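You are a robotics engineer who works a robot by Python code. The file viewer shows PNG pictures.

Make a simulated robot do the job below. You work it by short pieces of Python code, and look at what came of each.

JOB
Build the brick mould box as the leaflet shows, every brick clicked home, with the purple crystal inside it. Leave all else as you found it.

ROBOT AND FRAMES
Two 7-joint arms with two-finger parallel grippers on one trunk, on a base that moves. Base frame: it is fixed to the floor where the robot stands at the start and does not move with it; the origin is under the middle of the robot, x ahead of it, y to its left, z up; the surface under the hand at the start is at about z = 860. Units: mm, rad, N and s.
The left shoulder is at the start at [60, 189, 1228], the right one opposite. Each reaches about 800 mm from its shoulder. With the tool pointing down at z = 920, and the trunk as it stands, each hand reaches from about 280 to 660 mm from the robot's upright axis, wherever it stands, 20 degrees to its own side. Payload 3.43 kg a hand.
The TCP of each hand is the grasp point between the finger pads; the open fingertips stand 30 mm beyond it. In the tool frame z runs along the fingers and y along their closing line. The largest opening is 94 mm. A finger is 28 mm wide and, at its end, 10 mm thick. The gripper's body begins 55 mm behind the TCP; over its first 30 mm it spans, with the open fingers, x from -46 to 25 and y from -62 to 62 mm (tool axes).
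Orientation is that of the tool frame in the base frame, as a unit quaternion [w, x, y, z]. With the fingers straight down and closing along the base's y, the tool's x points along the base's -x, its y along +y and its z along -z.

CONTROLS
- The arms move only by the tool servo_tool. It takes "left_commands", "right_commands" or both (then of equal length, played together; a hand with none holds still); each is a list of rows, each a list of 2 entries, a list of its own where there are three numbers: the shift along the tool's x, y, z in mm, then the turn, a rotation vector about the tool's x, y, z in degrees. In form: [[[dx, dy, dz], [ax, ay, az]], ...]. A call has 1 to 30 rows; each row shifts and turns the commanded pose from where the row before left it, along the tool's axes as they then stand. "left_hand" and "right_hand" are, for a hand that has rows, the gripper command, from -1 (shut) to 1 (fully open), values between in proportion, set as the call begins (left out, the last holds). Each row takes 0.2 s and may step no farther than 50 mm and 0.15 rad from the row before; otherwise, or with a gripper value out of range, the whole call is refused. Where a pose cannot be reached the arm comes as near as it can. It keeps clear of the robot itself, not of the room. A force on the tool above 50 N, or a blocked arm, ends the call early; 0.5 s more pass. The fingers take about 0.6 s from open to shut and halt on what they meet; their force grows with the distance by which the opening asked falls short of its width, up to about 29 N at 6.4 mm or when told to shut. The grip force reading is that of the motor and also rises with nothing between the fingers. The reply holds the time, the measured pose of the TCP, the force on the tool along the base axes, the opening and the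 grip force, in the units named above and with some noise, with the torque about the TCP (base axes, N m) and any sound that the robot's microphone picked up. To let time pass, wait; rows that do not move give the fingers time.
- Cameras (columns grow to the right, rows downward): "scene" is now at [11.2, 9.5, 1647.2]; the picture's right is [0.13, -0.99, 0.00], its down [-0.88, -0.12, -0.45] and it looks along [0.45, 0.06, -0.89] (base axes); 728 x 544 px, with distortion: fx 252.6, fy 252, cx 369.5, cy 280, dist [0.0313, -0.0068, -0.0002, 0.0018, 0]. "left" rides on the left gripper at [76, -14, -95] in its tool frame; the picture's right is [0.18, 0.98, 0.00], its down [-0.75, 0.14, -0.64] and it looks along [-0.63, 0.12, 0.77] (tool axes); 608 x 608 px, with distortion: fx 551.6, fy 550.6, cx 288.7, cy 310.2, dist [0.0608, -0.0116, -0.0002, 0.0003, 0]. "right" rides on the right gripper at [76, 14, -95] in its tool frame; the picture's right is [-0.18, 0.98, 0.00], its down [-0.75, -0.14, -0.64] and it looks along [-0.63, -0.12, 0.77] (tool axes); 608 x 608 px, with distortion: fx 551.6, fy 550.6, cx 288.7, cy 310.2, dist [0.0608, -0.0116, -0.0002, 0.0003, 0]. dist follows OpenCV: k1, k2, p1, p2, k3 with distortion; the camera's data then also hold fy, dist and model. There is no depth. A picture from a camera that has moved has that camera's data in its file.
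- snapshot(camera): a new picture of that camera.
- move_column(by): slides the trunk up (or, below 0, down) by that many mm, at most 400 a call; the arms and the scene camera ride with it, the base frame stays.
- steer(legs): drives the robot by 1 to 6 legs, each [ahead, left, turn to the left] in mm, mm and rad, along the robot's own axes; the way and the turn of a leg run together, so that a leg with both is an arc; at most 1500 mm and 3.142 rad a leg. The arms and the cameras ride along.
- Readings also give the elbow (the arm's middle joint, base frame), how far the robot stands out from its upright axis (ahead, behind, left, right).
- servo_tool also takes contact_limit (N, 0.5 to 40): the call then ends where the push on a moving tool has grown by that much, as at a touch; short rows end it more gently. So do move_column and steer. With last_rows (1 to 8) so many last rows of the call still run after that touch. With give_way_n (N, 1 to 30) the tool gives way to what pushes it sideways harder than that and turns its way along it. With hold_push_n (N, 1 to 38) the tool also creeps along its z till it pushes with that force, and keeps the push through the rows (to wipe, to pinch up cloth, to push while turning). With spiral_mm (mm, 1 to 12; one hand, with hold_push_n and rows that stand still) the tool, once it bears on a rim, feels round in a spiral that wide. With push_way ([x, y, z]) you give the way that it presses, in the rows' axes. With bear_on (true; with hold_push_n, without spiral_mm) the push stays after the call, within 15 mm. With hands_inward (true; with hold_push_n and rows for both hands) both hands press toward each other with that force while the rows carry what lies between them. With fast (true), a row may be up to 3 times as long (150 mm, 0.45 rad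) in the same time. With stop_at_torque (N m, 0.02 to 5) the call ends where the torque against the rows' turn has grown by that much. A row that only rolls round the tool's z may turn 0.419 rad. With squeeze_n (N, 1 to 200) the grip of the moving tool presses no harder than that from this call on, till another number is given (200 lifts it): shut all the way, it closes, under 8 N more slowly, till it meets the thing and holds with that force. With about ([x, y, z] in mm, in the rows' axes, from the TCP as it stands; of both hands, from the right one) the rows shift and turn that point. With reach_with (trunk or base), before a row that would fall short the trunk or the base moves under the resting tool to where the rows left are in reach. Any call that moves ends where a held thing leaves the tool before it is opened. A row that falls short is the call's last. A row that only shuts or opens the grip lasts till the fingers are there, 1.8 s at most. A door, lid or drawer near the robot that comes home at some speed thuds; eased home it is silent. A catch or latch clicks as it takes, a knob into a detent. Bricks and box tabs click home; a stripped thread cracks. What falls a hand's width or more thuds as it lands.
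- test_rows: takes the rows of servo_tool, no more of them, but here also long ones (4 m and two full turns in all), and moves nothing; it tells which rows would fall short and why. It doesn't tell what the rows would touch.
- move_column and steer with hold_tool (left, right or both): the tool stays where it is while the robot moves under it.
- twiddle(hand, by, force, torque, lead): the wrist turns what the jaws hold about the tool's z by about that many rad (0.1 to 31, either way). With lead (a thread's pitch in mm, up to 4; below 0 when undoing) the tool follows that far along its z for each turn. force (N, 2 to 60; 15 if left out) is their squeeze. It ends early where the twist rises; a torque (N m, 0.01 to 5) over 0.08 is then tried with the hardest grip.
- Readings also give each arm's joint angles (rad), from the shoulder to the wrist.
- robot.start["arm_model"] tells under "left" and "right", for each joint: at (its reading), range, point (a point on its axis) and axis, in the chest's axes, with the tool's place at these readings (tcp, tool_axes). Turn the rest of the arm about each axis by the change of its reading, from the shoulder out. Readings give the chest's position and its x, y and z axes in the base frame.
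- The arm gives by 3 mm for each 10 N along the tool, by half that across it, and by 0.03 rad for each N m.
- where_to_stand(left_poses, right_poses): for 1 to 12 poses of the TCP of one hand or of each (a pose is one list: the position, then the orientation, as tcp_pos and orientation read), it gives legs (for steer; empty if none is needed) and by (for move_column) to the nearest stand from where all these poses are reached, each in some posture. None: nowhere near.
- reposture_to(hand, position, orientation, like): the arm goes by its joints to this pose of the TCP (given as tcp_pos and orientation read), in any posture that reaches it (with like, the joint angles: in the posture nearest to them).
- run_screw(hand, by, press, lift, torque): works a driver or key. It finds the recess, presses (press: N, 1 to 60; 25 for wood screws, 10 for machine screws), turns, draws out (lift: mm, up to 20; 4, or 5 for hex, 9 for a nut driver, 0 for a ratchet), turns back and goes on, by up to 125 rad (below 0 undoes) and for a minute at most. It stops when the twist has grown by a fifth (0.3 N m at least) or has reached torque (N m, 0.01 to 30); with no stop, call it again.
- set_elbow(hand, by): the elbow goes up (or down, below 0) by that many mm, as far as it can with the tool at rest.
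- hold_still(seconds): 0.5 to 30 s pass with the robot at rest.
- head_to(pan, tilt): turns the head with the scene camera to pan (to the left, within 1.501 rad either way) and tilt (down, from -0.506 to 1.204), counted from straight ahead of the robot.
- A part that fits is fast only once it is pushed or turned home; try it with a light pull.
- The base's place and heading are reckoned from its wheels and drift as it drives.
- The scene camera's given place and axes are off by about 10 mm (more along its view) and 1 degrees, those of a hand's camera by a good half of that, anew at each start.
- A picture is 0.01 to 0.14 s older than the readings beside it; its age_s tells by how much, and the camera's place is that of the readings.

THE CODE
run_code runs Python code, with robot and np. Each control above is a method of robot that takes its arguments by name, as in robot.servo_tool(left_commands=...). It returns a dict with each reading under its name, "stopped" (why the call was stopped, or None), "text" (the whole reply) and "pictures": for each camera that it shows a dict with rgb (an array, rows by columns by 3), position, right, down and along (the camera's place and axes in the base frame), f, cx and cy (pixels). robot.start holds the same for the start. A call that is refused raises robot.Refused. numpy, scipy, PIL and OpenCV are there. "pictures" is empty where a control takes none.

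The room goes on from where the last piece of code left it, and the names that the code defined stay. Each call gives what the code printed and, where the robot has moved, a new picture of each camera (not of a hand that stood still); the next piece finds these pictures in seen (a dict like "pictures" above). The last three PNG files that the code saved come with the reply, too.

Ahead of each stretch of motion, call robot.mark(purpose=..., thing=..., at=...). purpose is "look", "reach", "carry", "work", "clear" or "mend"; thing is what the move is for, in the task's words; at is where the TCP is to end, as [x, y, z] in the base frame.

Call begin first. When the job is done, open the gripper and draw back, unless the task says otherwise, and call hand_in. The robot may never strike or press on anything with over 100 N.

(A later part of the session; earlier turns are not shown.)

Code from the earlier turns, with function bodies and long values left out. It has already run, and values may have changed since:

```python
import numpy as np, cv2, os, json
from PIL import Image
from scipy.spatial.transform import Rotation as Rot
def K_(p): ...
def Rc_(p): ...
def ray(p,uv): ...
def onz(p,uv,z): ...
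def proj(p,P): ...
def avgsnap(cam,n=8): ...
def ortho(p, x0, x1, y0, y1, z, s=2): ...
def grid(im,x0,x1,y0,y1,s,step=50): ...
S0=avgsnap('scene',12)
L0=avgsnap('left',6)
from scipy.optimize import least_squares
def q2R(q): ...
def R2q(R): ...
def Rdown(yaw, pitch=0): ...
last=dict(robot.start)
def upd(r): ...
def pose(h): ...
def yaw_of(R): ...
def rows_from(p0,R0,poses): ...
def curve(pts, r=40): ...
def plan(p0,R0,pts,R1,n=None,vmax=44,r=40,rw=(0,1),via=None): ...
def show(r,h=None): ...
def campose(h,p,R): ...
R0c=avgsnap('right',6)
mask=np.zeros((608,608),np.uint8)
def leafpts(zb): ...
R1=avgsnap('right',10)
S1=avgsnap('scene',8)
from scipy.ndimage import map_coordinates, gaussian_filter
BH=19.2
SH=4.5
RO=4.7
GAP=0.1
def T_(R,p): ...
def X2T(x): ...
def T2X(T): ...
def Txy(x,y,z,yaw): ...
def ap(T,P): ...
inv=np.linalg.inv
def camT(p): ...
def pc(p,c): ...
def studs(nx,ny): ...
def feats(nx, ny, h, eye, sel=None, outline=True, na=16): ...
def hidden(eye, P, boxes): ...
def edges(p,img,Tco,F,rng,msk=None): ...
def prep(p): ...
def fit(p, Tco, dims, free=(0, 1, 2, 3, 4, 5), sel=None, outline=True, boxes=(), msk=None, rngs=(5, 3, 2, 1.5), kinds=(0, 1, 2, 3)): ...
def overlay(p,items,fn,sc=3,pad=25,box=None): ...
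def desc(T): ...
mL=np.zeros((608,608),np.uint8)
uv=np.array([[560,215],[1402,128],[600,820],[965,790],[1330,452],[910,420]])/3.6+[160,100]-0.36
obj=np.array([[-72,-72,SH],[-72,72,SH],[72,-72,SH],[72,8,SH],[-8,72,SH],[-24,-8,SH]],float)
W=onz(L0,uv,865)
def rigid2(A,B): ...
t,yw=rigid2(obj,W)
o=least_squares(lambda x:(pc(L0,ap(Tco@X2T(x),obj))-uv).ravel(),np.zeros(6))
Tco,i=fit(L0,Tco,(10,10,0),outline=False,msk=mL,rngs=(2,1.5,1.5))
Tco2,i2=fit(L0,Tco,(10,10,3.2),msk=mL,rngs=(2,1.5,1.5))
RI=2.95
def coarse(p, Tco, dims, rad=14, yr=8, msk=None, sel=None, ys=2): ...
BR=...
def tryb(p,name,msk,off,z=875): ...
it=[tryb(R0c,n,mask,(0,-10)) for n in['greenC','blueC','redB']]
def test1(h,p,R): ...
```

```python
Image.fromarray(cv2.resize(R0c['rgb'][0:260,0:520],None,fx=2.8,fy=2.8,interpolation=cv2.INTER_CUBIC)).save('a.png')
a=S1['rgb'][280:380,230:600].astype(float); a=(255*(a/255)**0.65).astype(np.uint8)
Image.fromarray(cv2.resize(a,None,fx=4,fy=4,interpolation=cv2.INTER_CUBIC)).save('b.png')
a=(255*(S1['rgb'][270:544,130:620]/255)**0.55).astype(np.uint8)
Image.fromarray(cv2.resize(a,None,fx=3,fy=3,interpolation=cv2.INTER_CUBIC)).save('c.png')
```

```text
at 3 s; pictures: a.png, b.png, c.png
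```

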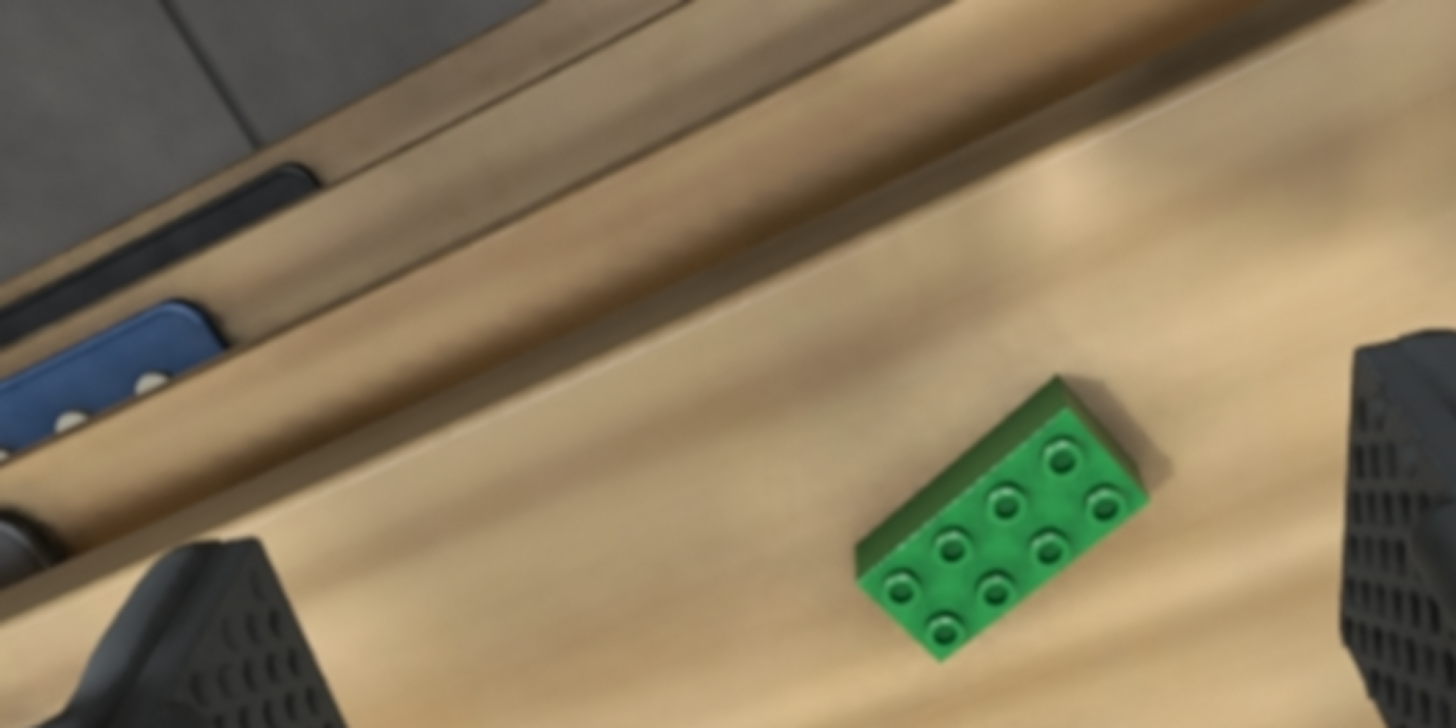

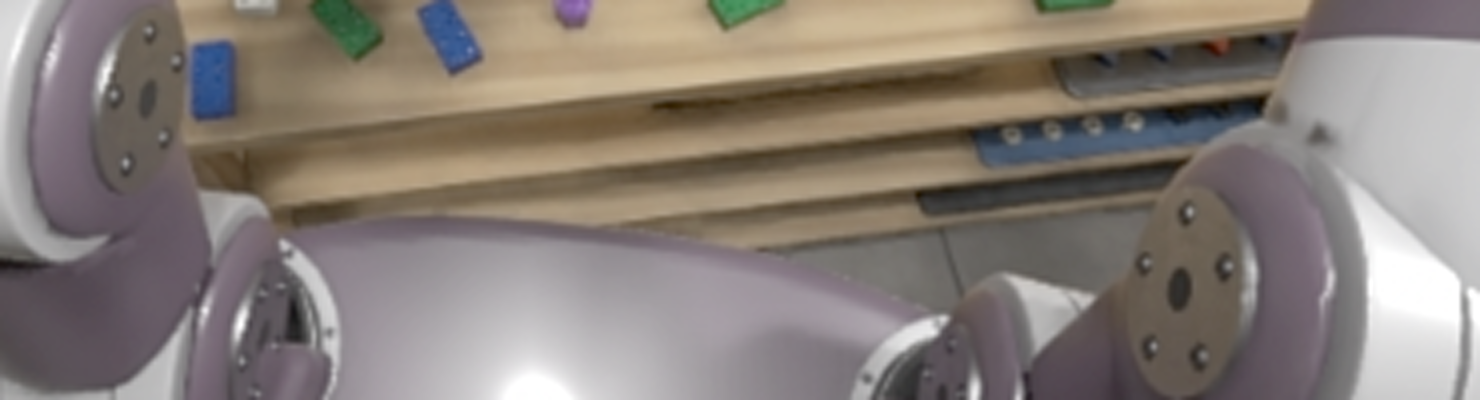

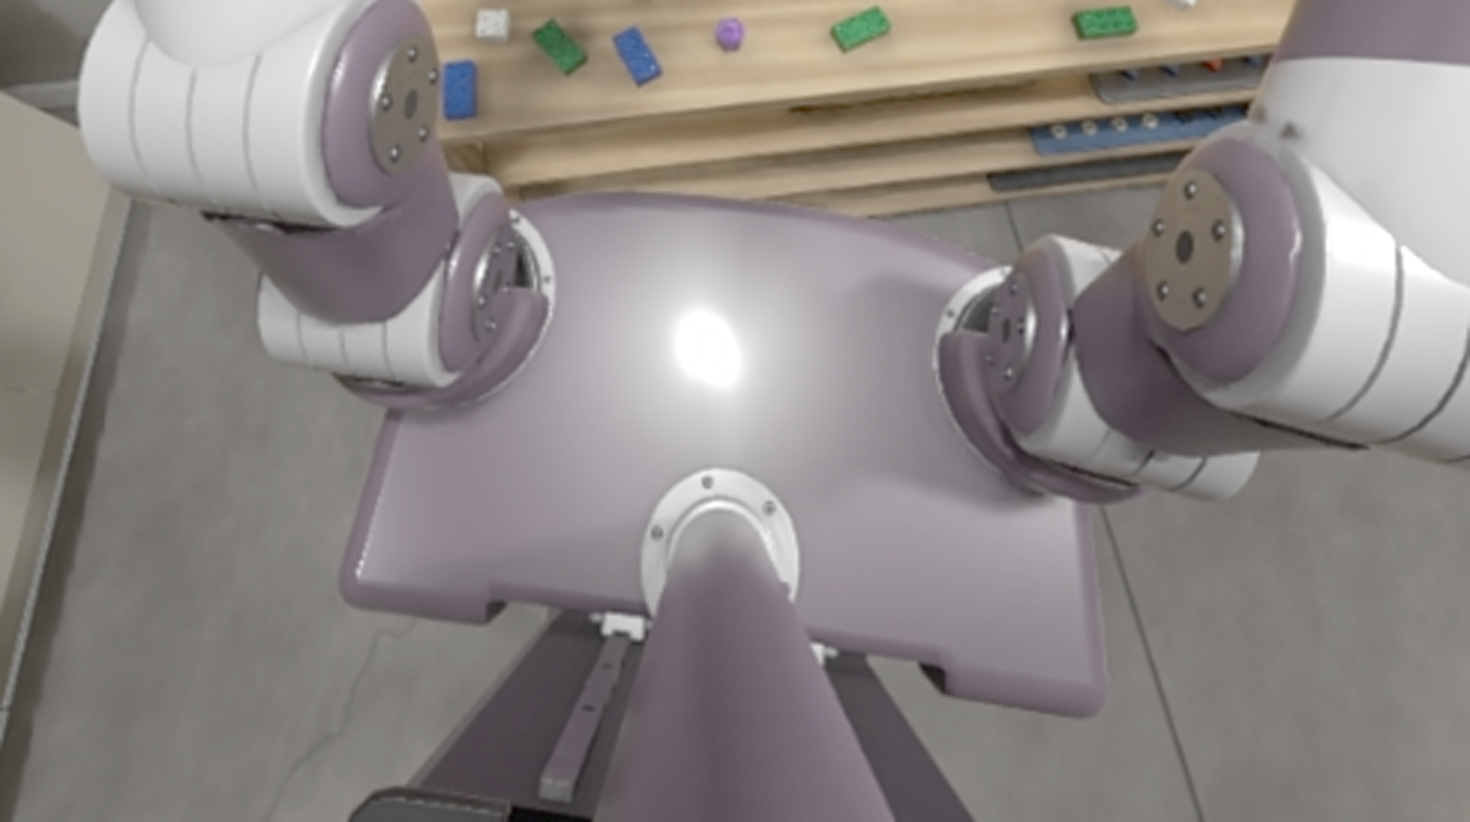

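```python
e=onz(R0c,np.array([[300,497],[700,312],[1100,127],[1360,5]])/2.8,855); print(e)
a=np.polyfit(e[:,1],e[:,0],1); th=-np.arctan(a[0]); print('bench yaw',np.degrees(th))
U=np.array([np.cos(th),np.sin(th),0]); V=np.array([-np.sin(th),np.cos(th),0]); print('edge u',e@U)
es=onz(S1,np.array([[300,138],[700,90],[1200,35]])/4+[230,280],855); print('scene edge',es@U)
def tri2(pa,ua,pb,ub):
    out=[]
    for p,u in((pa,ua),(pb,ub)):
        dd=ray(p,[u])[0]; out.append((np.array([p['position']@U,p['position'][2]]),np.array([dd@U,dd[2]])))
    t=np.linalg.solve(np.c_[out[0][1],-out[1][1]],out[1][0]-out[0][0]); return out[0][0]+t[0]*out[0][1]
for ur,us in[((600,166),(900,131)),((500,93),(900,192)),((400,70),(900,233))]:
    print(tri2(R0c,np.array(ur)/2.8,S1,np.array(us)/4+[230,280]))
```

```text
[[ 395.41 -275.2   855.  ]
 [ 368.97 -168.83  855.  ]
 [ 347.43  -78.02  855.  ]
 [ 335.31  -26.46  855.  ]]
bench yaw 13.577837091150288
edge u [319.75 319.02 319.4  319.73]
scene edge [308.63 316.25 322.78]
[317.98 683.18]
[328.48 399.79]
[327.52 165.63]
at 3 s; pictures: none, as the robot has not moved
```

```python
def tri(pa,ua,pb,ub):
    da,db=ray(pa,[ua])[0],ray(pb,[ub])[0]
    t=np.linalg.lstsq(np.c_[da,-db],pb['position']-pa['position'],rcond=None)[0]
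    A,B=pa['position']+t[0]*da,pb['position']+t[1]*db; return (A+B)/2,np.linalg.norm(A-B)
def r1px(x,y): return (607-(x/2.5-0.3),449-(y/2.5-0.3))
for (x,y),(a,b) in[((1143,826),(680,815)),((1324,770),(795,805)),((640,886),(395,797)),((870,910),(495,832)),((560,270),(512,386))]:
    P,e_=tri(R1,r1px(x,y),S0,np.array([a,b])/7+[400,50]-0.43); print(P,round(e_),'u,v',round(P@U),round(P@V))
print('shelf front top',tri2(R1,r1px(1100,912),S0,np.array([500,880])/7+[400,50]))
print('shelf front bottom',tri2(R1,r1px(1100,950),S0,np.array([500,902])/7+[400,50]))
Image.fromarray(cv2.resize(S1['rgb'][150:240,230:480],None,fx=6,fy=6,interpolation=cv2.INTER_CUBIC)).save('a.png')
```

```text
[ 856.51 -350.42 1006.11] 15 u,v 750 -542
[ 833.11 -395.51 1029.27] 21 u,v 717 -580
[ 837.23 -197.31 1022.4 ] 11 u,v 768 -388
[ 860.9  -263.01  989.01] 16 u,v 775 -458
[ 864.03 -195.01 1201.29] 16 u,v 794 -392
shelf front top [ 709.04 1009.83]
shelf front bottom [ 695.97 1007.91]
at 3 s; pictures: a.png
```

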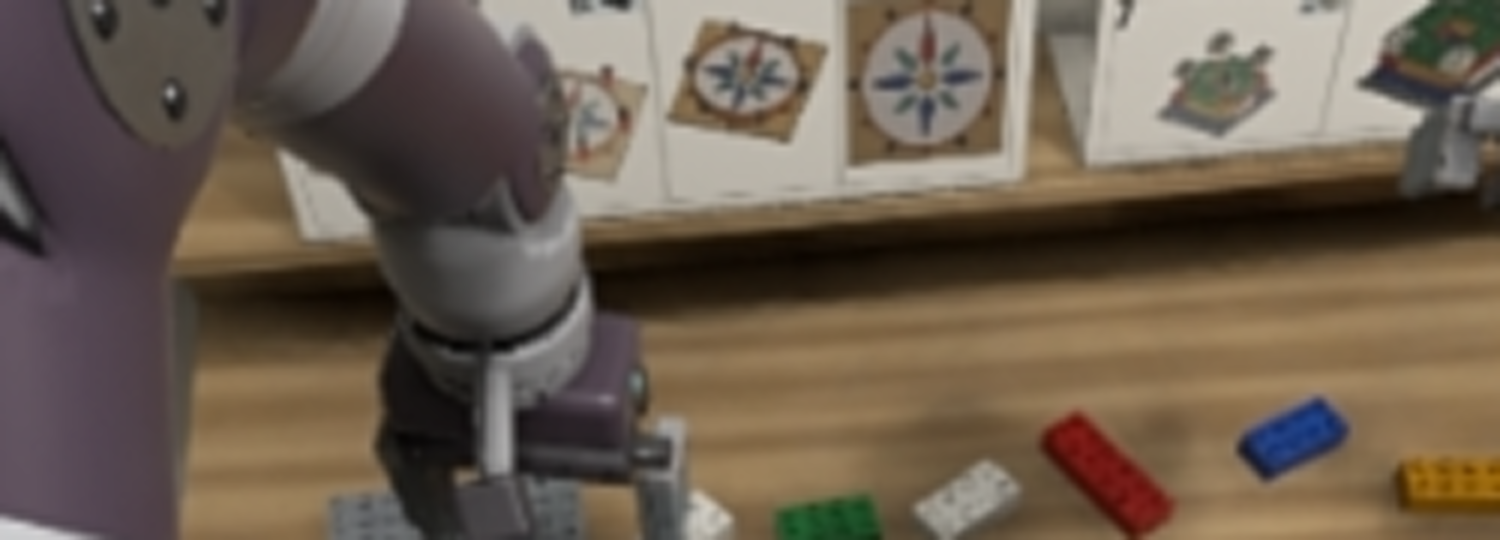

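```python
known={'whiteA':(571.84,171.51,-35.5),'sqB':(489.05,144.95,21.2),'sqA':(390.35,316.17,8),'greenC':(427.83,-109.34,-57.1),'blueC':(536.45,-103.19,-121.9),'redB':(527.8,-213.97,-122)}
ZT=855.0
def boxfeat(n,eye,h=BH):
    F=feats(n,2,h,eye+[0,0,1e-3]); return F
# silhouette centroid of each brick in the scene picture, by colour
def blob(p,name,Tw):
    n=BR[name][3]; c=proj(p,Tw[:3,3])[0]; x0,y0=int(c[0])-22,int(c[1])-18
    sub=cv2.resize(p['rgb'][y0:y0+37,x0:x0+45],None,fx=4,fy=4,interpolation=cv2.INTER_CUBIC).astype(float)
    r_,g_,b_=sub[...,0],sub[...,1],sub[...,2]; s=sub.sum(2)+1
    k=name[:3]
    m={'blu':b_/s>0.37,'gre':g_/s>0.44,'red':g_/s<0.255,'yel':b_/s<0.13,'whi':(b_/s>0.275)&(s>330)}.get(k,(b_/s>0.275)&(s>300))
    nl,lab,stt,cen=cv2.connectedComponentsWithStats(m.astype(np.uint8))
    j=min([j for j in range(1,nl) if stt[j,4]>400],key=lambda j:np.linalg.norm((cen[j]+0.5)/4-0.5+[x0,y0]-c))
    ct=max(cv2.findContours((lab==j).astype(np.uint8),cv2.RETR_EXTERNAL,cv2.CHAIN_APPROX_NONE)[0],key=len)
    return (cv2.convexHull(ct)[:,0]+0.5)/4-0.5+[x0,y0]
def hullmodel(p,n,Tw):
    c=np.array([[a*n*8,b*16,z] for a in(-1,1) for b in(-1,1) for z in(0,-BH)]+[[a*(n*8-5),b*11,SH] for a in(-1,1) for b in(-1,1)],float)
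    return proj(p,ap(Tw,c))
DIRS=np.c_[np.cos(np.arange(36)*np.pi/18),np.sin(np.arange(36)*np.pi/18)]
sup=lambda q:(q@DIRS.T).max(0)
def moved(p,x):
    q=dict(p); T=camT(p)@X2T(x); q['position']=T[:3,3]; q['right'],q['down'],q['along']=T[:3,0],T[:3,1],T[:3,2]; return q
HB={k:blob(S1,k,Txy(*BR[k][:2],870,0)) for k in BR if k!='whiteA'}
Tpl=camT(L0)@Tco2
plc=np.array([[181,391],[401,358],[175,217]])/5+[250,190]-0.4
def rs(x):
    q=moved(S1,x); o=[]
    for k,(a,b,c) in known.items():
        if k in HB: o.append((sup(hullmodel(q,BR[k][3],Txy(a,b,ZT+BH,c)))-sup(HB[k]))/0.5/3)
    o.append((proj(q,ap(Tpl,[[-80,80,-6],[-80,-80,-6],[80,80,0]]))-plc).ravel()/0.6)
    return np.r_[np.concatenate(o),x[:3]/10,x[3:]/0.017]
o=least_squares(rs,np.zeros(6),x_scale=[1,1,1,.002,.002,.002]); XS=o.x; print(XS[:3],np.degrees(XS[3:]),np.abs(o.fun).mean())
S1c=moved(S1,XS); S0c=moved(S0,XS)
B={}
for k in BR:
    if k in known: a,b,c=known[k]
    else:
        f=least_squares(lambda x:sup(hullmodel(S1c,BR[k][3],Txy(x[0],x[1],ZT+BH,x[2])))-sup(HB[k])+x[3],[BR[k][0],BR[k][1]-8,BR[k][2],0]); a,b,c=f.x[:3]
    B[k]=Txy(a,b,ZT+BH,c); print(k,round(a),round(b),round(c),'u,v',round(B[k][:3,3]@U),round(B[k][:3,3]@V))
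for (x,y),(a,b) in[((1143,826),(680,815)),((640,886),(395,797)),((870,910),(495,832)),((560,270),(512,386))]:
    P,e_=tri(R1,r1px(x,y),S0c,np.array([a,b])/7+[400,50]-0.43); print(P,round(e_),'u,v',round(P@U),round(P@V))
print('shelf front top',tri2(R1,r1px(1100,912),S0c,np.array([500,880])/7+[400,50]))
print('L0 band',onz(L0,[[400,432],[400,450]],855)@U)
```

```text
[-3.46  6.63 -4.7 ] [0.45 0.83 1.39] 0.7653199439504093
blueA 303 334 13 u,v 373 254
blueB 366 144 -145 u,v 389 54
blueC 536 -103 -122 u,v 497 -226
blueD 692 -217 -56 u,v 622 -374
whiteA 572 172 -36 u,v 596 32
whiteB 620 -7 -48 u,v 601 -153
redA 649 -95 -138 u,v 608 -245
redB 528 -214 -122 u,v 463 -332
yelA 599 -417 -94 u,v 484 -546
yelB 663 -332 -86 u,v 566 -478
greenA 367 234 -130 u,v 411 141
greenB 586 78 -73 u,v 588 -61
greenC 428 -109 -57 u,v 390 -207
greenD 465 -390 -79 u,v 360 -488
sqA 390 316 8 u,v 454 216
sqB 489 145 21 u,v 509 26
sqC 519 -487 -27 u,v 390 -595
sqD 545 -331 -2 u,v 452 -450
[ 824.22 -351.71 1025.61] 10 u,v 719 -535
[ 791.14 -204.57 1050.8 ] 4 u,v 721 -385
[ 803.96 -263.05 1025.68] 3 u,v 720 -444
[ 846.65 -205.63 1207.11] 7 u,v 775 -399
shelf front top [ 686.95 1023.59]
L0 band [810.28 839.46]
at 3 s; pictures: none, as the robot has not moved
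```

```python
cor=np.array([[1088,600,725,680],[1143,826,680,815],[1324,770,795,805],[640,886,395,797],[870,910,495,832],[978,745,602,757],[560,270,512,386],[738,310,607,433],[825,212,712,349],[938,208,797,353],[1120,255,910,408],[1202,146,1047,301],[420,233,435,349],[620,570,458,613],[797,600,547,650],[885,488,637,578],[157,1073,165,831],[355,1080,232,858],[463,944,297,803]],float)
ur=np.array([r1px(*c[:2]) for c in cor]); us=cor[:,2:]/7+[400,50]-0.43
def plane(x):
    n=Rot.from_euler('z',x[2]).apply(U)*np.cos(x[1])-np.array([0,0,1.])*np.sin(x[1]); return n,(U*x[0]+V*-450+[0,0,1100])
def hit(p,uv,x):
    n,q=plane(x); dd=ray(p,uv); return p['position']+dd*(((q-p['position'])@n)/(dd@n))[:,None]
def rs(x): return np.r_[(proj(moved(S0c,np.r_[0,0,0,x[3:]]),hit(R1,ur,x))-us).ravel(),x[3:]/0.03]
o=least_squares(rs,[780,0.25,0,0,0,0],x_scale=[1,.002,.002,.002,.002,.002]); print(o.x[0],np.degrees(o.x[1:]),np.abs(o.fun).mean())
P=hit(R1,[r1px(1435,777),r1px(500,1078)],o.x); print(P@U,P[:,2])
zs=P[:,2].mean()
print('shelf front',onz(R1,[r1px(1100,912),r1px(1400,818)],zs)@U)
Sx=moved(S0c,np.r_[0,0,0,o.x[3:]])
print('shelf front at the plate, scene',onz(Sx,np.array([[200,262],[700,222],[1200,180]])/6+[230,150],zs)@U,onz(Sx,np.array([[200,262],[700,222],[1200,180]])/6+[230,150],zs)@V)
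```

```text
755.6848325629434 [14.82  0.5  -0.08 -0.11 -0.61] 0.2921455969938341
[731.85 730.33] [1003.37 1007.68]
shelf front [715.96 713.06]
shelf front at the plate, scene [709.71 709.53 708.1 ] [ 289.28    2.26 -296.09]
at 3 s; pictures: none, as the robot has not moved
```

```python
p0,R0=pose('right'); tgt=[425,-215,1070]
rows=plan(p0,R0,[tgt],Rdown(-10))
robot.mark(purpose='reach',thing='the bricks on the right of the bench',at=tgt)
r=upd(robot.servo_tool(right_commands=rows)); show(r,'right')
def leg_to(u0,v0,hd=None):
    x,y,h=last['robot x, y, heading']; hd=th if hd is None else hd
    dw=(U*u0+V*v0)[:2]-[x,y]; t=hd-h; m=h+t/2; k=1 if abs(t)<1e-6 else (t/2)/np.sin(t/2)
    return [float(k*(np.cos(m)*dw[0]+np.sin(m)*dw[1])),float(k*(-np.sin(m)*dw[0]+np.cos(m)*dw[1])),float(t)]
lg=leg_to(57,35); print(lg)
robot.mark(purpose='reach',thing='the plate and the bricks: stand square to the bench',at=[400,326,1103])
r=upd(robot.steer(legs=[lg])); show(r); print(r['text'])
```

```text
stopped: None | t 5.0
right [ 422.4 -211.8 1070.6] yaw -10.33 z [ 0. -0. -1.] F [0.0, 0.1, -0.4] T [0.01, 0.0, 0.03] w 93.9 g 0.1 q [0.066, 0.431, 0.171, 1.96, 0.003, 0.578, 0.112]
{"right joints allow a turn about the tool's z of": [2.793, -3.142]}
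[50.679757688333005, 45.49809067975668, 0.23897796253998196]
stopped: None | t 6.8
left [ 397.6  329.9 1101.8] yaw 14.01 z [-0. -0. -1.] F [0.2, -0.8, -0.2] T [0.02, -0.03, -0.02] w 93.8 g 0.0 q [-0.014, 0.248, 0.309, 1.915, 0.0, 0.672, 0.014]
right [ 507.2  -53.9 1070.8] yaw 3.67 z [ 0.  0. -1.] F [0.4, -0.2, -0.9] T [0.0, 0.01, -0.02] w 93.9 g 0.0 q [0.068, 0.429, 0.169, 1.96, 0.003, 0.578, 0.11]
clock: 6.8
left_tcp_pos: [397.6, 329.9, 1101.8]
left_orientation: [-0.001, -0.122, 0.993, 0.0]
left_wrist_force: [0.2, -0.8, -0.2]
left_ft_torque: [0.02, -0.03, -0.02]
left_width: 93.8
left_grip_force: 0.0
left_joint angles: [-0.014, 0.248, 0.309, 1.915, 0.0, 0.672, 0.014]
left_elbow: [204.1, 283.8, 1496.2]
right_tcp_pos: [507.2, -53.9, 1070.8]
right_orientation: [0.001, -0.032, 0.999, 0.001]
right_wrist_force: [0.4, -0.2, -0.9]
right_ft_torque: [0.0, 0.01, -0.02]
right_width: 93.9
right_grip_force: 0.0
right_joint angles: [0.068, 0.429, 0.169, 1.96, 0.003, 0.578, 0.11]
right_elbow: [327.7, -86.2, 1485.5]
trunk travel left (down, up): [-800.0, 190.0]
robot x, y, heading: [43.1, 53.2, 0.242]
stands out: [471.0, 244.0, 255.0, 277.0]
chest position: [46.8, 52.1, 1228.3]
chest axes: [[0.9706, 0.2405, -0.0014], [-0.2405, 0.9706, 0.0], [0.0014, 0.0004, 1.0]]
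head pan, tilt: [0.133, 1.1]
at 7 s; pictures: scene, right, left
```

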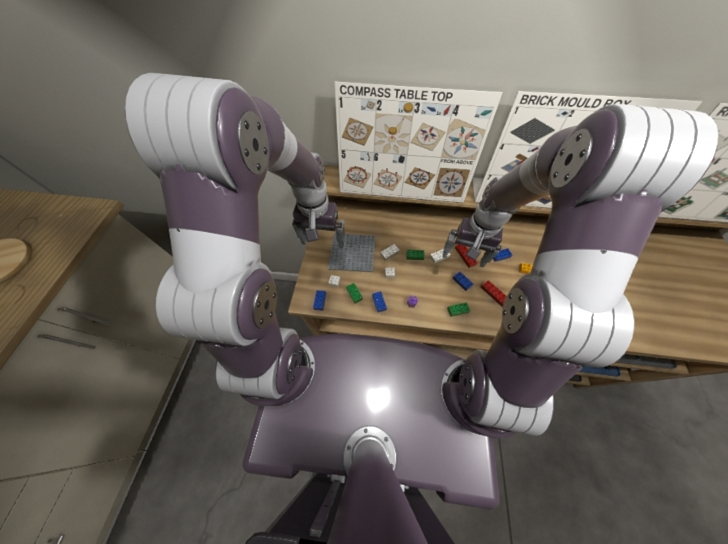

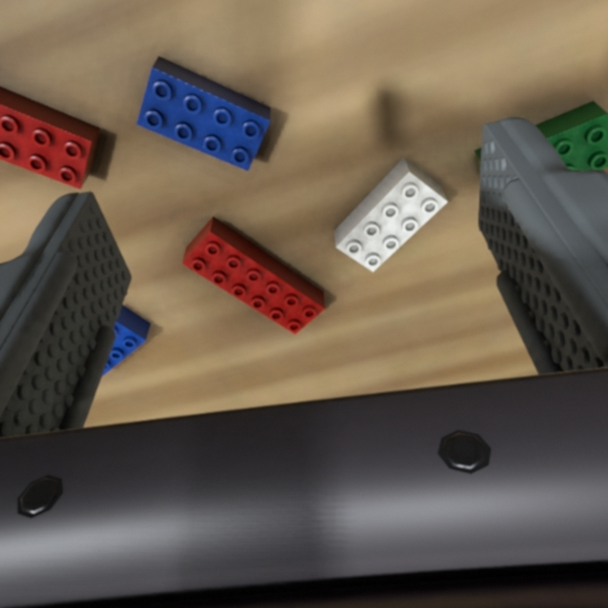

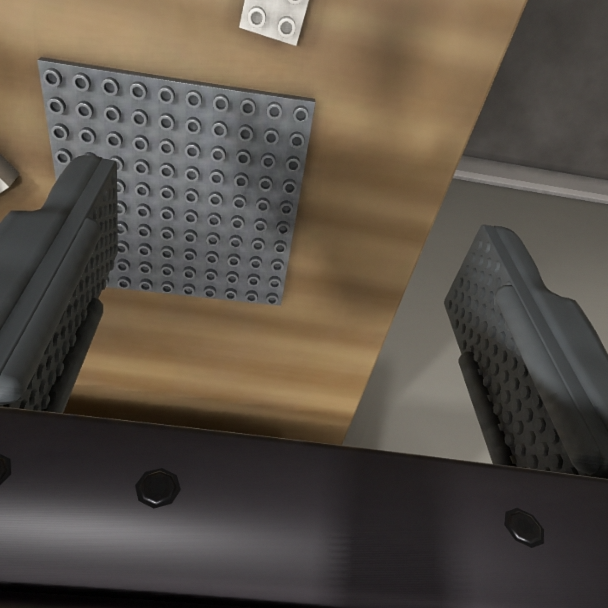

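```python
L2=avgsnap('left',6); R2=avgsnap('right',6)
def crop(p,x0,y0,w,h,s=6,g=1.0):
    a=(255*(p['rgb'][y0:y0+h,x0:x0+w]/255.)**g).astype(np.uint8)
    a=cv2.resize(a,None,fx=s,fy=s,interpolation=cv2.INTER_CUBIC)
    for x in range((x0+19)//20*20,x0+w,20): cv2.line(a,(int((x-x0+.5)*s),0),(int((x-x0+.5)*s),8),(255,255,0),1); cv2.putText(a,str(x),(int((x-x0)*s)-12,20),0,0.4,(255,255,0),1)
    for y in range((y0+19)//20*20,y0+h,20): cv2.line(a,(0,int((y-y0+.5)*s)),(8,int((y-y0+.5)*s)),(255,255,0),1); cv2.putText(a,str(y),(10,int((y-y0)*s)+6),0,0.4,(255,255,0),1)
    return a
Image.fromarray(np.hstack([crop(L0,40,140,120,170,6,.7),crop(L2,425,205,120,170,6,.7)])).save('a.png')
Image.fromarray(np.hstack([crop(R2,30,175,120,170,6,.7),crop(R0c,455,105,120,170,6,.7)])).save('b.png')
for h,p in(('left',L2),('right',R2)):
    P,R=pose(h); Tt=T_(R,P); print(h,(inv(Tt)@camT(p)).round(4)[:3])
    print(pc(p,ap(inv(camT(p))@Tt,[[14,-47,30],[-14,-47,30],[14,47,30],[-14,47,30]])))
```

```text
left [[  0.18  -0.75  -0.63  75.83]
 [  0.98   0.14   0.12 -15.22]
 [  0.    -0.64   0.77 -95.35]]
[[109.06 146.32]
 [112.   244.73]
 [484.69 211.03]
 [444.45 295.23]]
right [[ -0.19  -0.75  -0.63  75.32]
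 [  0.98  -0.14  -0.12  16.35]
 [ -0.    -0.64   0.77 -95.52]]
[[ 89.77 211.69]
 [130.54 295.83]
 [464.76 145.88]
 [462.67 244.51]]
at 7 s; pictures: a.png, b.png
```

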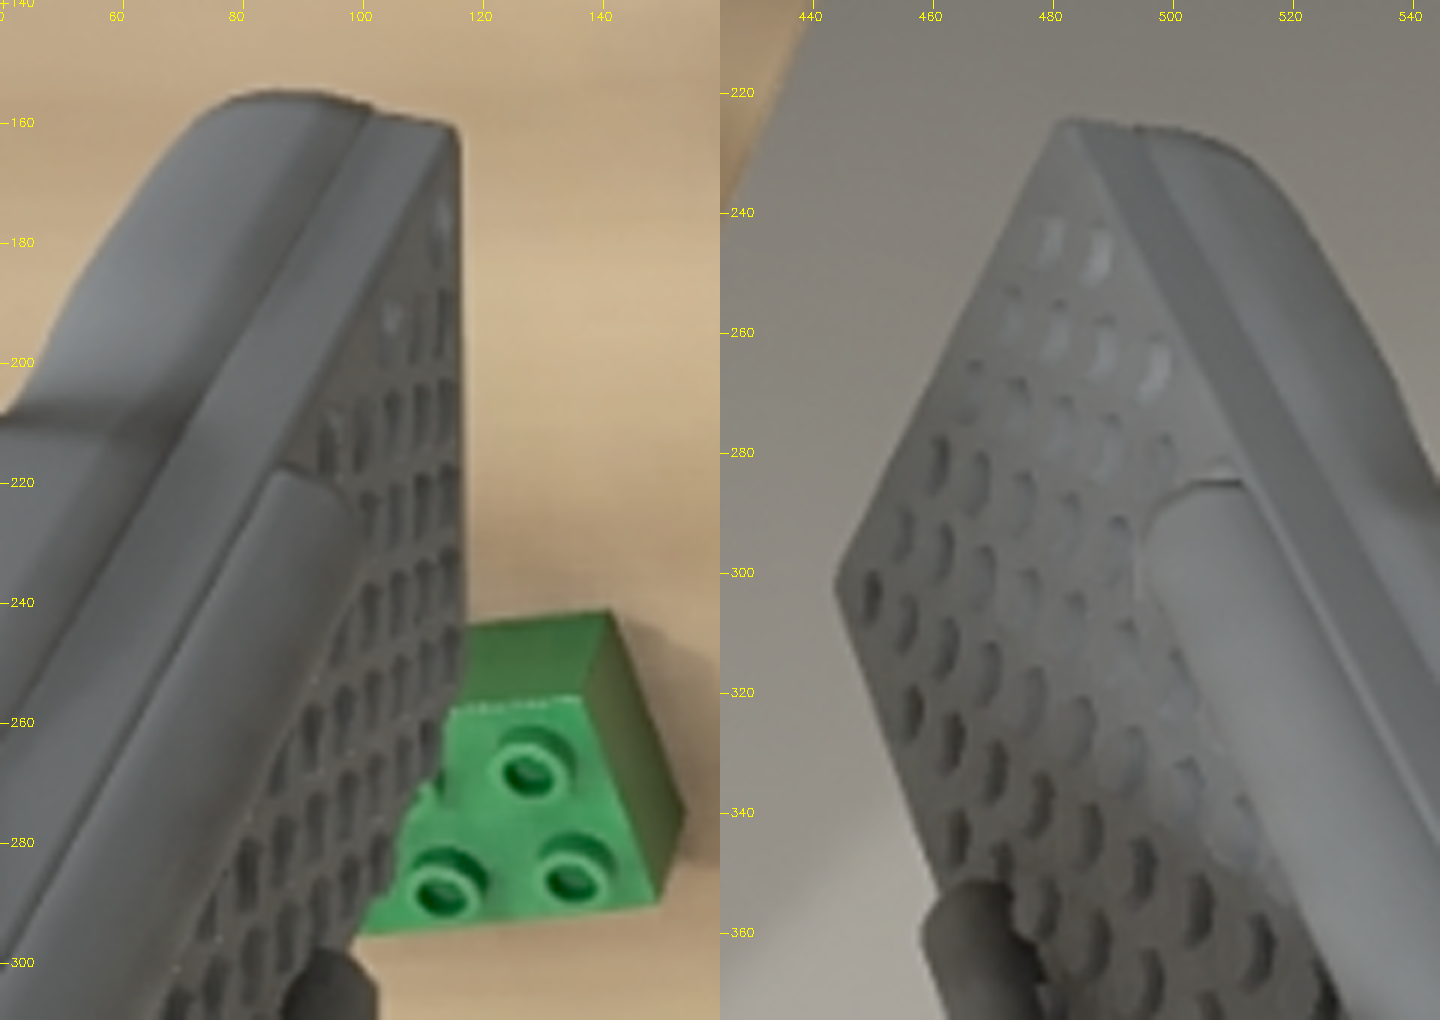

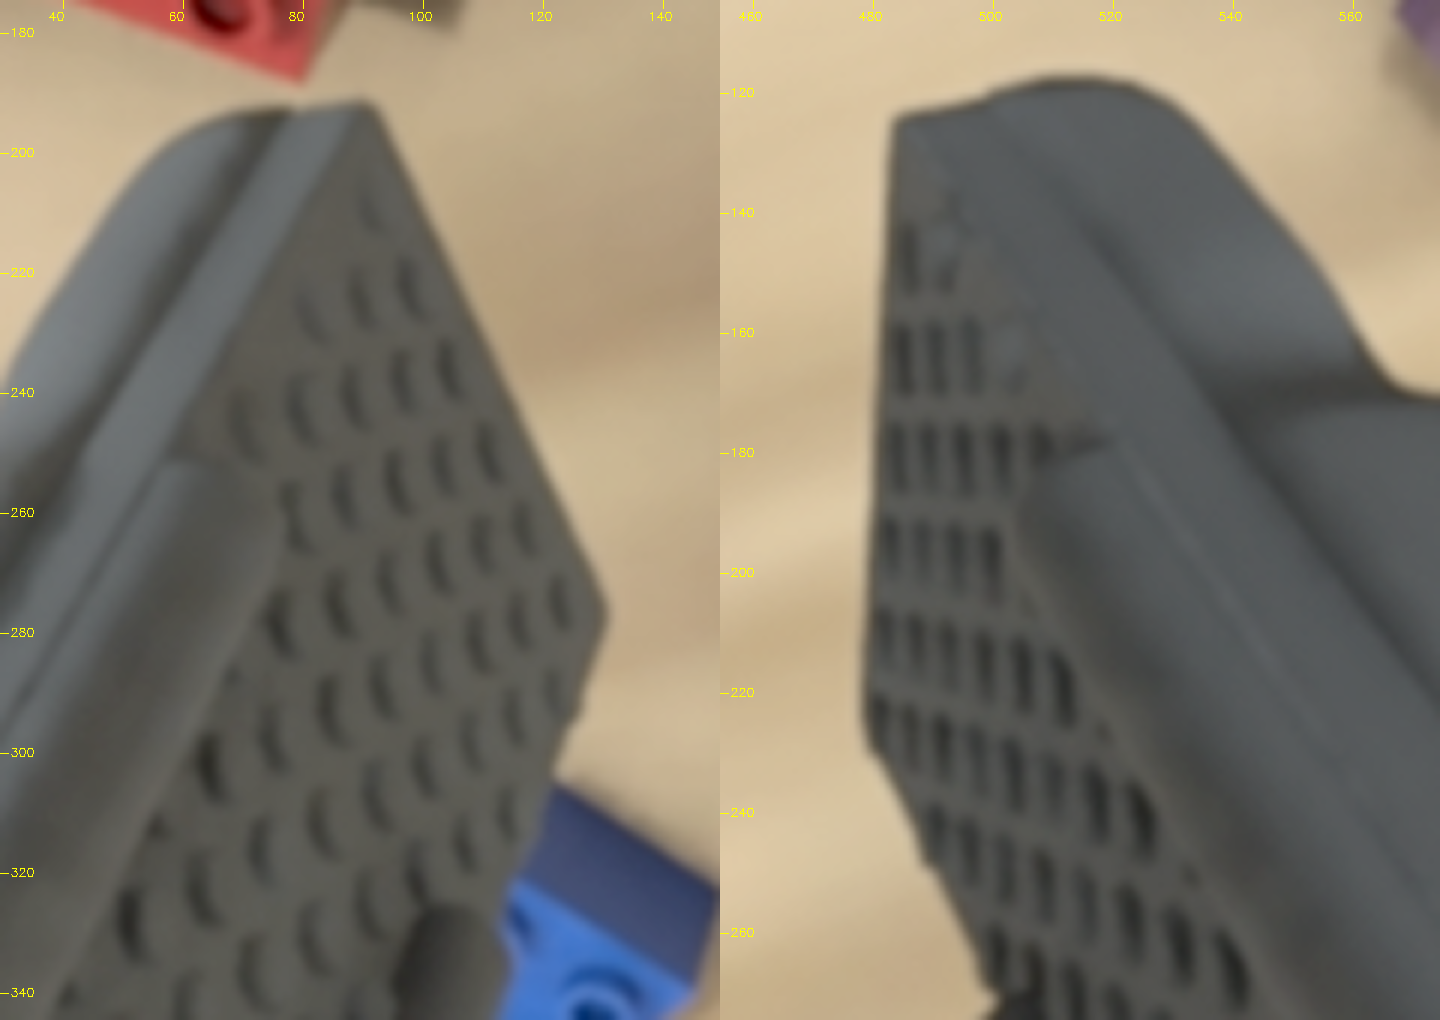

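```python
for i in range(4):
    q=robot.snapshot(camera='left')['pictures']['left']; print(q['position'],q['along']*1000,q['right']*1000)
def nominal(h):
    s=-1 if h=='right' else 1
    M=np.stack([np.array([0.1833*s,0.9831,0]),np.array([-0.7552,0.1409*s,-0.6401]),np.array([-0.6292,0.1172*s,0.7683])],1)
    u,_,vt=np.linalg.svd(M); return T_(u@vt,[76,-14*s,-94.6])
NOM={h:nominal(h) for h in('left','right')}
TIP={'left':np.array([[116.3,160.5],[117,250],[481.5,224],[443.3,302]]),'right':np.array([[91.5,191],[131.3,276.5],[483.3,123.5],[478,227]])}
for h,p in(('left',L2),('right',R2)):
    def rs(x): return np.r_[(pc(p,ap(inv(NOM[h]@X2T(x)),[[x[6],-46.9,30],[-x[6],-46.9,30],[x[6],46.9,30],[-x[6],46.9,30]]))-TIP[h]).ravel()/0.7,x[:3]/6,x[3:6]/0.01,(x[6]-14)/1]
    o=least_squares(rs,np.r_[np.zeros(6),14],x_scale=[1,1,1,.003,.003,.003,1]); print(h,(NOM[h]@X2T(o.x))[:3,3],np.degrees(o.x[3:6]),o.x[6],o.fun[:8])
Tco=inv(camT(L2))@Tpl
Tco,b=coarse(L2,Tco,(10,10,6),rad=7,yr=2,ys=0.5,msk=mL); print(b)
Tco,i=fit(L2,Tco,(10,10,6),msk=mL,rngs=(2.5,2,1.5),kinds=(0,1,2)); print(desc(camT(L2)@Tco),i['med'],i['inl'])
for k in['blueC','redA','whiteB','redB']:
    n=BR[k][3]; T,b=coarse(R2,inv(camT(R2))@B[k],(n,2,BH),msk=mask,rad=7)
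    T,i=fit(R2,T,(n,2,BH),free=(0,1,2,5),msk=mask,rngs=(2.5,2,1.5),kinds=(0,1,2)); print(k,np.round(b,2),desc(camT(R2)@T),i['med'],i['inl'])
```

```text
[ 327.9  296.8 1197.3] [ 584.5  266.  -766.5] [-415.6  909.6   -1.3]
[ 327.9  296.8 1197.3] [ 584.5  266.  -766.5] [-415.6  909.6   -1.3]
[ 327.9  296.8 1197.3] [ 584.5  266.  -766.5] [-415.6  909.6   -1.3]
[ 327.9  296.8 1197.3] [ 584.5  266.  -766.5] [-415.6  909.6   -1.3]
left [ 78.43 -16.52 -96.5 ] [-0.01  0.06 -0.37] 13.278037835864147 [-0.33 -0.62  0.39  0.65 -0.41  0.46  0.44 -0.46]
right [ 69.12  13.71 -93.51] [-0.25 -0.24 -0.49] 13.492633717587267 [-0.19 -0.83  0.27  1.08 -0.03  0.75 -0.   -0.96]
(np.float32(0.13412447), np.float64(1.0), np.float64(2.0), np.float64(0.5))
[528.   305.91 861.85] yaw 16.53 tilt -0.10 -0.23 0.16351557380749535 0.802182428651371
blueC [ 0.18 -2.5   1.    0.  ] [ 537.68 -100.97  875.31] yaw -121.62 tilt 0.00 0.00 0.19522235285450104 0.9259259259259259
redA [ 0.19 -4.5  -1.    0.  ] [649.86 -91.18 875.57] yaw -137.36 tilt 0.00 0.00 0.187079691278037 0.8492366412213741
whiteB [ 0.16 -7.   -0.5   4.  ] [612.67  -2.96 876.81] yaw -44.38 tilt 0.00 0.00 0.14772629274017032 0.9029649595687331
redB [ 0.09 -1.5   1.    0.  ] [ 529.32 -212.28  874.71] yaw -121.67 tilt 0.00 0.00 0.21534078925702005 0.3992467043314501
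at 7 s; pictures: none, as the robot has not moved
```

```python
HE={}
for h,p in(('left',L2),('right',R2)):
    tl=[]
    if h=='left': tl=[(camT(L0),inv(camT(L0))@Tpl),(camT(L2),Tco)]
    def rs(x):
        o=[(pc(p,ap(inv(NOM[h]@X2T(x)),[[x[6],-46.9,30],[-x[6],-46.9,30],[x[6],46.9,30],[-x[6],46.9,30]]))-TIP[h]).ravel()/0.7,x[:3]/6,x[3:6]/0.01,[(x[6]-13.4)/0.5]]
        for a,b in tl: o.append((a@X2T(x)@b)[:2,2]/0.003)
        return np.concatenate(o)
    o=least_squares(rs,np.r_[np.zeros(6),14],x_scale=[1,1,1,.003,.003,.003,1]); HE[h]=NOM[h]@X2T(o.x[:6]); print(h,HE[h][:3,3],np.degrees(o.x[3:6]))
BODY={'left':np.zeros((608,608),np.uint8),'right':np.zeros((608,608),np.uint8)}
cv2.fillPoly(BODY['left'],[np.array([[0,400],[608,470],[608,608],[0,608]])],1); cv2.fillPoly(BODY['right'],[np.array([[0,432],[608,362],[608,608],[0,608]])],1)
def hullmask(m,p,Tc,lo,hi,grow=0):
    c=np.array([[a,b,c_] for a in np.linspace(lo[0],hi[0],3) for b in np.linspace(lo[1],hi[1],3) for c_ in np.linspace(lo[2],hi[2],3)]); c=ap(Tc,c)
    c=c[c[:,2]>15]; n=np.clip(c[:,:2]/c[:,2:],-1.3,1.3); uv=pc(p,np.c_[n,np.ones(len(n))])
    hl=cv2.convexHull(uv.round().astype(np.int32)); cv2.fillConvexPoly(m,hl,1)
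    if grow: cv2.polylines(m,[hl],True,1,2*grow)
def fmask(p,h,w):
    m=BODY[h].copy(); Tc=inv(HE[h])
    for s in(-1,1):
        hullmask(m,p,Tc,[-14,s*w/2,10],[14,s*(w/2+11),30],3)
        hullmask(m,p,Tc,[-15,s*(w/2-2),-45],[15,s*(w/2+19),17],3)
    return m
VIEWS=[]
def see(h,n=3):
    p=avgsnap(h,n); p['h']=h; p['Tt']=camT(p)@inv(NOM[h]); p['Tc']=p['Tt']@HE[h]; p['w']=last[h+'_width']; p['m']=fmask(p,h,p['w']); VIEWS.append(p); return p
def locate(p,k,rad=9,yr=8,free=(0,1,2,5),verbose=True):
    n=BR[k][3]; T,b=coarse(p,inv(p['Tc'])@B[k],(n,2,BH),msk=p['m'],rad=rad,yr=yr)
    T,i=fit(p,T,(n,2,BH),free=free,msk=p['m'],rngs=(4,2.5,2),kinds=(0,1,2))
    if verbose: print(k,np.round(b,2),desc(p['Tc']@T),'med %.2f inl %.2f'%(i['med'],i['inl']),i['bias'])
    return T,i
def yawT(T): return np.degrees(np.arctan2(T[1,0],T[0,0]))
def near(a,ref,per): return a+per*np.round((ref-a)/per)
def op(w): return float(w/47-1)
def servo(h,rows,w=None,**kw):
    a={h+'_commands':rows}
    if w is not None: a[h+'_hand']=op(w)
    r=upd(robot.servo_tool(**a,**kw)); show(r,h); return r
def go(h,pts,yaw,w=None,start=None,test=True,**kw):
    p0,R0=pose(h) if start is None else (start[:3,3],Rot.from_matrix(start[:3,:3]))
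    pk={k:kw.pop(k) for k in('n','vmax','r','rw') if k in kw}
    rows=plan(p0,R0,pts,Rdown(yaw),**pk)
    if test:
        t=robot.test_rows(**{h+'_commands':rows})['text']
        if 'every row is in reach' not in t: raise RuntimeError(t)
    return servo(h,rows,w,**kw)
ZB=874.7; DEPTH=11
for k in B: B[k][2,3]=ZB
pL=see('left'); PL=pL['Tc']@Tco; print(desc(PL)); PL=Txy(*PL[:3,3],yawT(PL))
pR=see('right')
for k in['blueC','redA','whiteB']:
    T,i=locate(pR,k,rad=12); T=pR['Tc']@T; B[k]=Txy(*T[:2,3],ZB,yawT(T))
k='blueA'; c=B[k][:3,3]; tgt=[c[0]-2,c[1],ZB+30+28]
robot.mark(purpose='reach',thing='first blue brick (step 2)',at=[c[0],c[1],ZB+30-DEPTH])
go('left',[[c[0]+5,c[1],1000],tgt],yawT(B[k]),w=56,start=pL['Tt'])
p=see('left'); T,i=locate(p,k,rad=12); overlay(p,[(T,i)],'a.png',4,pad=60)
```

```text
left [ 78.28 -17.61 -96.32] [-0.06  0.44 -0.29]
right [ 69.07  13.73 -93.53] [-0.23 -0.25 -0.5 ]
[526.49 304.57 863.56] yaw 17.04 tilt -0.14 -0.07
blueC [ 0.17 -5.    8.5   0.  ] [ 545.58 -103.04  875.39] yaw -121.26 tilt 0.00 -0.00 med 0.19 inl 0.94 [-0.1   0.07]
redA [ 0.18 -9.    5.    0.  ] [658.06 -92.92 875.25] yaw -136.99 tilt 0.00 0.00 med 0.18 inl 0.85 [-0.42  0.24]
whiteB [ 0.17 -1.    3.    4.  ] [619.99  -4.87 876.42] yaw -43.95 tilt 0.00 0.00 med 0.15 inl 0.91 [-0.35  0.16]
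stopped: None | t 9.3
left [299.6 333.4 931.8] yaw 12.86 z [-0.01 -0.01 -1.  ] F [-0.2, 0.5, -0.4] T [0.0, -0.03, 0.0] w 55.9 g 0.0 q [0.093, 0.344, 0.82, 1.948, 0.07, 0.033, -0.18]
{"left joints allow a turn about the tool's z of": [5.76, -5.934]}
blueA [ 0.16  1.5  -2.    2.  ] [303.26 331.81 877.14] yaw 15.84 tilt 0.00 0.00 med 0.24 inl 0.87 [ 0.2  -0.27]
at 9 s; pictures: scene, left, a.png
```

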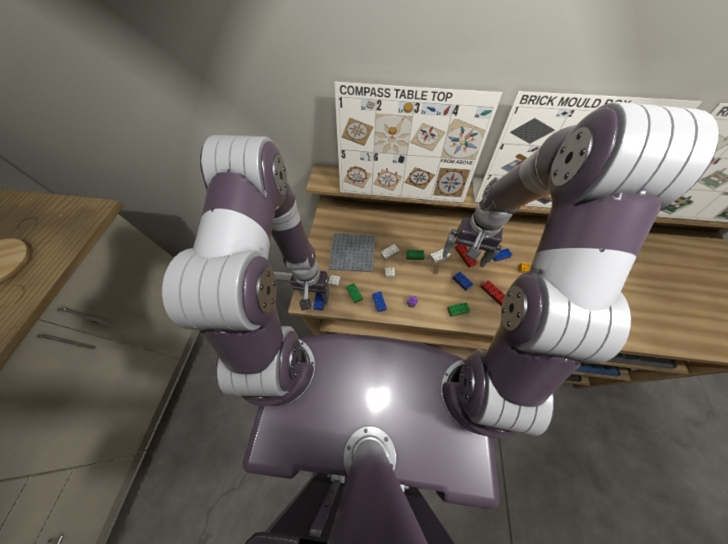

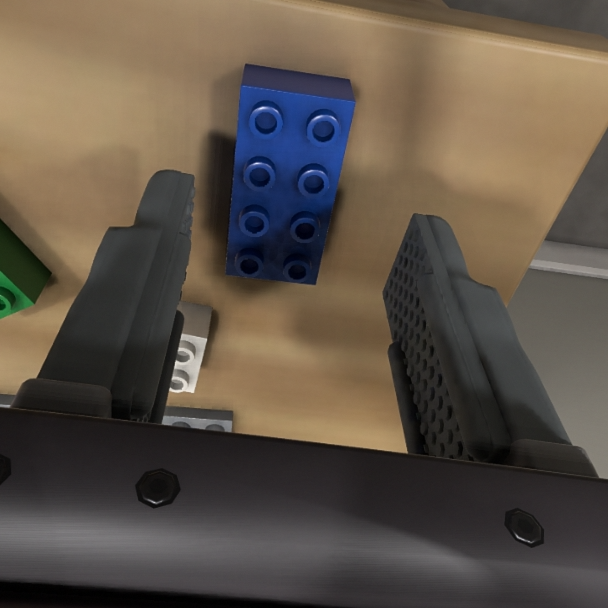

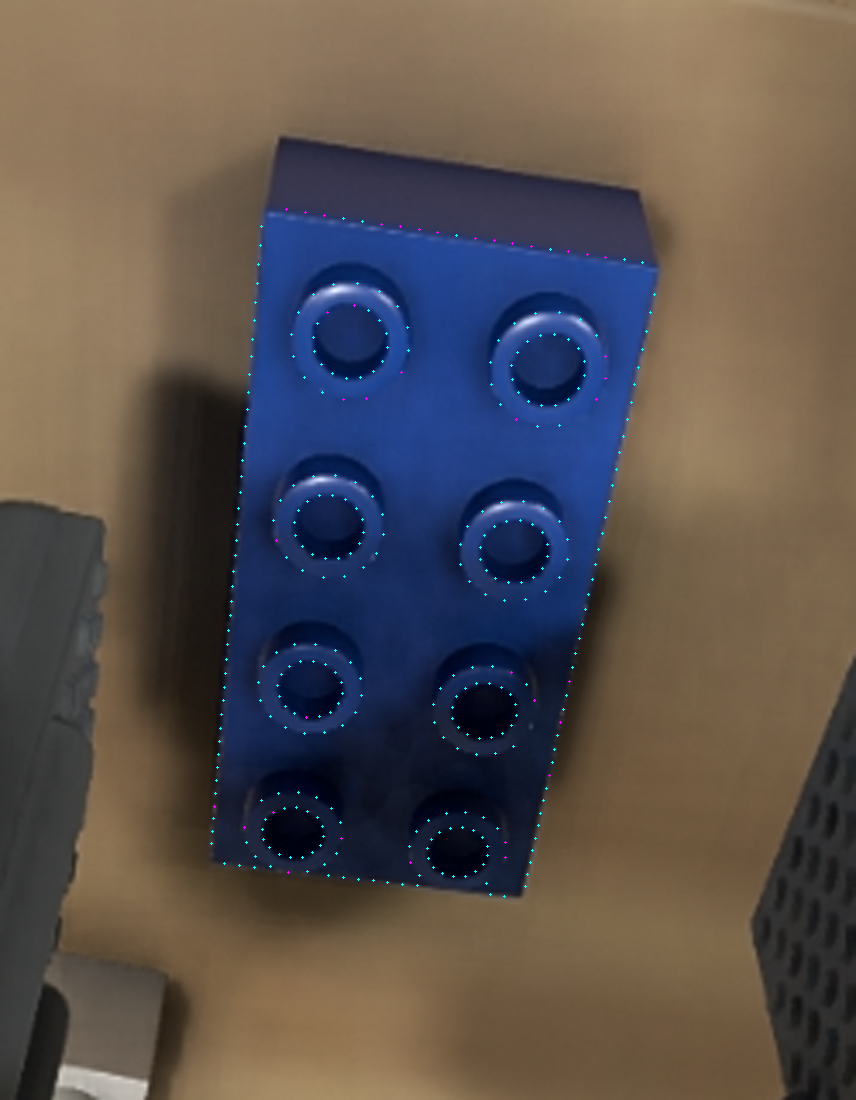

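```python
print(desc(p['Tt']@np.diag([-1,1,-1,1.])), last['left_orientation'])
def dimsfit(p,T,n,boxes=()):
    img=p['img']; T=T.copy(); dm=np.array([SH,GAP,BH,RI,RO])
    eye=inv(T)[:3,3]; F=feats(n,2,BH,eye,na=32); ok,tg,nn,w=edges(p,img,T,F,3,p['m'])
    P,N,kd,gid=[a[ok] for a in F]; tg,nn,w=tg[ok],nn[ok],w[ok]
    def PP(dd):
        Q=P.copy(); Q[kd<2,2]+=dd[0]; Q[kd>=2]-=N[kd>=2]*dd[1]; Q[kd==3,2]-=dd[2]; Q[kd==0]+=N[kd==0]*dd[3]; Q[kd==1]+=N[kd==1]*dd[4]; return Q
    def rs(x): return np.r_[w*((pc(p,ap(T@X2T(x[:6]),PP(x[6:])))-tg)*nn).sum(1),x[6:]*0.05]
    o=least_squares(rs,np.zeros(11),loss='cauchy',f_scale=0.3,x_scale=[1,1,1,.02,.02,.02,1,1,1,1,1])
    print(desc(p['Tc']@T@X2T(o.x[:6])),'SH GAP BH RI RO',dm+o.x[6:],np.median(np.abs(o.fun)))
dimsfit(p,T,4)
for kk in['blueC','redA','whiteB']:
    T2,i2=locate(pR,kk,verbose=False); dimsfit(pR,T2,BR[kk][3])
```

```text
[299.37 334.35 934.84] yaw 12.92 tilt 0.23 -0.25 [-0.003, -0.112, 0.994, -0.003]
[302.99 331.68 878.02] yaw 15.83 tilt 0.06 -0.31 SH GAP BH RI RO [ 4.14  0.27 18.85  3.02  4.6 ] 0.18595278223655654
[ 545.36 -102.94  875.99] yaw -121.16 tilt 0.24 0.20 SH GAP BH RI RO [ 4.44  0.22 18.49  2.9   4.71] 0.15173703232239383
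[657.67 -92.83 875.6 ] yaw -136.91 tilt 0.08 0.53 SH GAP BH RI RO [ 4.79  0.34 19.08  2.61  4.87] 0.1579021114063472
[619.84  -4.91 876.78] yaw -43.96 tilt -0.04 0.09 SH GAP BH RI RO [ 4.28  0.14 18.5   2.73  4.76] 0.14439553409124778
at 9 s; pictures: none, as the robot has not moved
```

```python
D_=np.diag([-1,1,-1,1.])
print('seen',desc(camT(seen['left'])@inv(NOM['left'])@D_),seen['left']['age_s'])
for i in range(2):
    q=robot.snapshot(camera='left')['pictures']['left']; print(desc(camT(q)@inv(NOM['left'])@D_),q['age_s'])
r=upd(robot.hold_still(seconds=0.5)); print(r['text'])
q=robot.snapshot(camera='left')['pictures']['left']; print(desc(camT(q)@inv(NOM['left'])@D_),q['age_s'])
P,R=pose('left'); print(desc(T_(R,P)@D_))
p2=see('left'); T2,i2=locate(p2,k); print(desc(HE['left']@T@inv(HE['left']@T2)))
```

```text
seen [299.37 334.35 934.84] yaw 12.92 tilt 0.23 -0.25 0.024
[299.37 334.35 934.84] yaw 12.92 tilt 0.23 -0.25 0.024
[299.37 334.35 934.84] yaw 12.92 tilt 0.23 -0.25 0.024
clock: 9.8
left_tcp_pos: [299.5, 333.4, 931.7]
left_orientation: [-0.003, -0.112, 0.994, -0.003]
left_wrist_force: [0.8, 0.4, -0.8]
left_mean force: [-0.11, 0.18, -0.04]
left_ft_torque: [0.01, -0.01, 0.0]
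left_width: 55.9
left_grip_force: 0.1
left_joint angles: [0.093, 0.346, 0.82, 1.948, 0.07, 0.033, -0.18]
left_elbow: [258.1, 321.0, 1410.3]
right_tcp_pos: [507.5, -53.9, 1070.6]
right_orientation: [0.001, -0.032, 0.999, 0.001]
right_wrist_force: [0.0, 0.0, 0.1]
right_mean force: [-0.2, -0.15, -0.19]
right_ft_torque: [-0.02, 0.01, -0.02]
right_width: 93.9
right_grip_force: 0.1
right_joint angles: [0.068, 0.459, 0.117, 1.99, 0.003, 0.572, 0.11]
right_elbow: [334.0, -83.7, 1483.9]
trunk travel left (down, up): [-800.0, 190.0]
robot x, y, heading: [43.0, 53.1, 0.242]
stands out: [472.0, 244.0, 261.0, 277.0]
chest position: [46.8, 52.1, 1228.4]
chest axes: [[0.9707, 0.2404, -0.0015], [-0.2404, 0.9707, 0.0], [0.0015, 0.0004, 1.0]]
head pan, tilt: [0.133, 1.1]
[299.34 334.33 934.71] yaw 12.91 tilt 0.25 -0.25 0.034
[299.5 333.4 931.7] yaw 12.86 tilt 0.38 -0.30
blueA [ 0.16  1.5  -2.    2.  ] [303.25 331.81 877.09] yaw 15.82 tilt 0.00 0.00 med 0.25 inl 0.86 [ 0.23 -0.22]
[ 0.02 -0.02  0.09] yaw -0.01 tilt 0.02 0.00
at 10 s; pictures: scene
```

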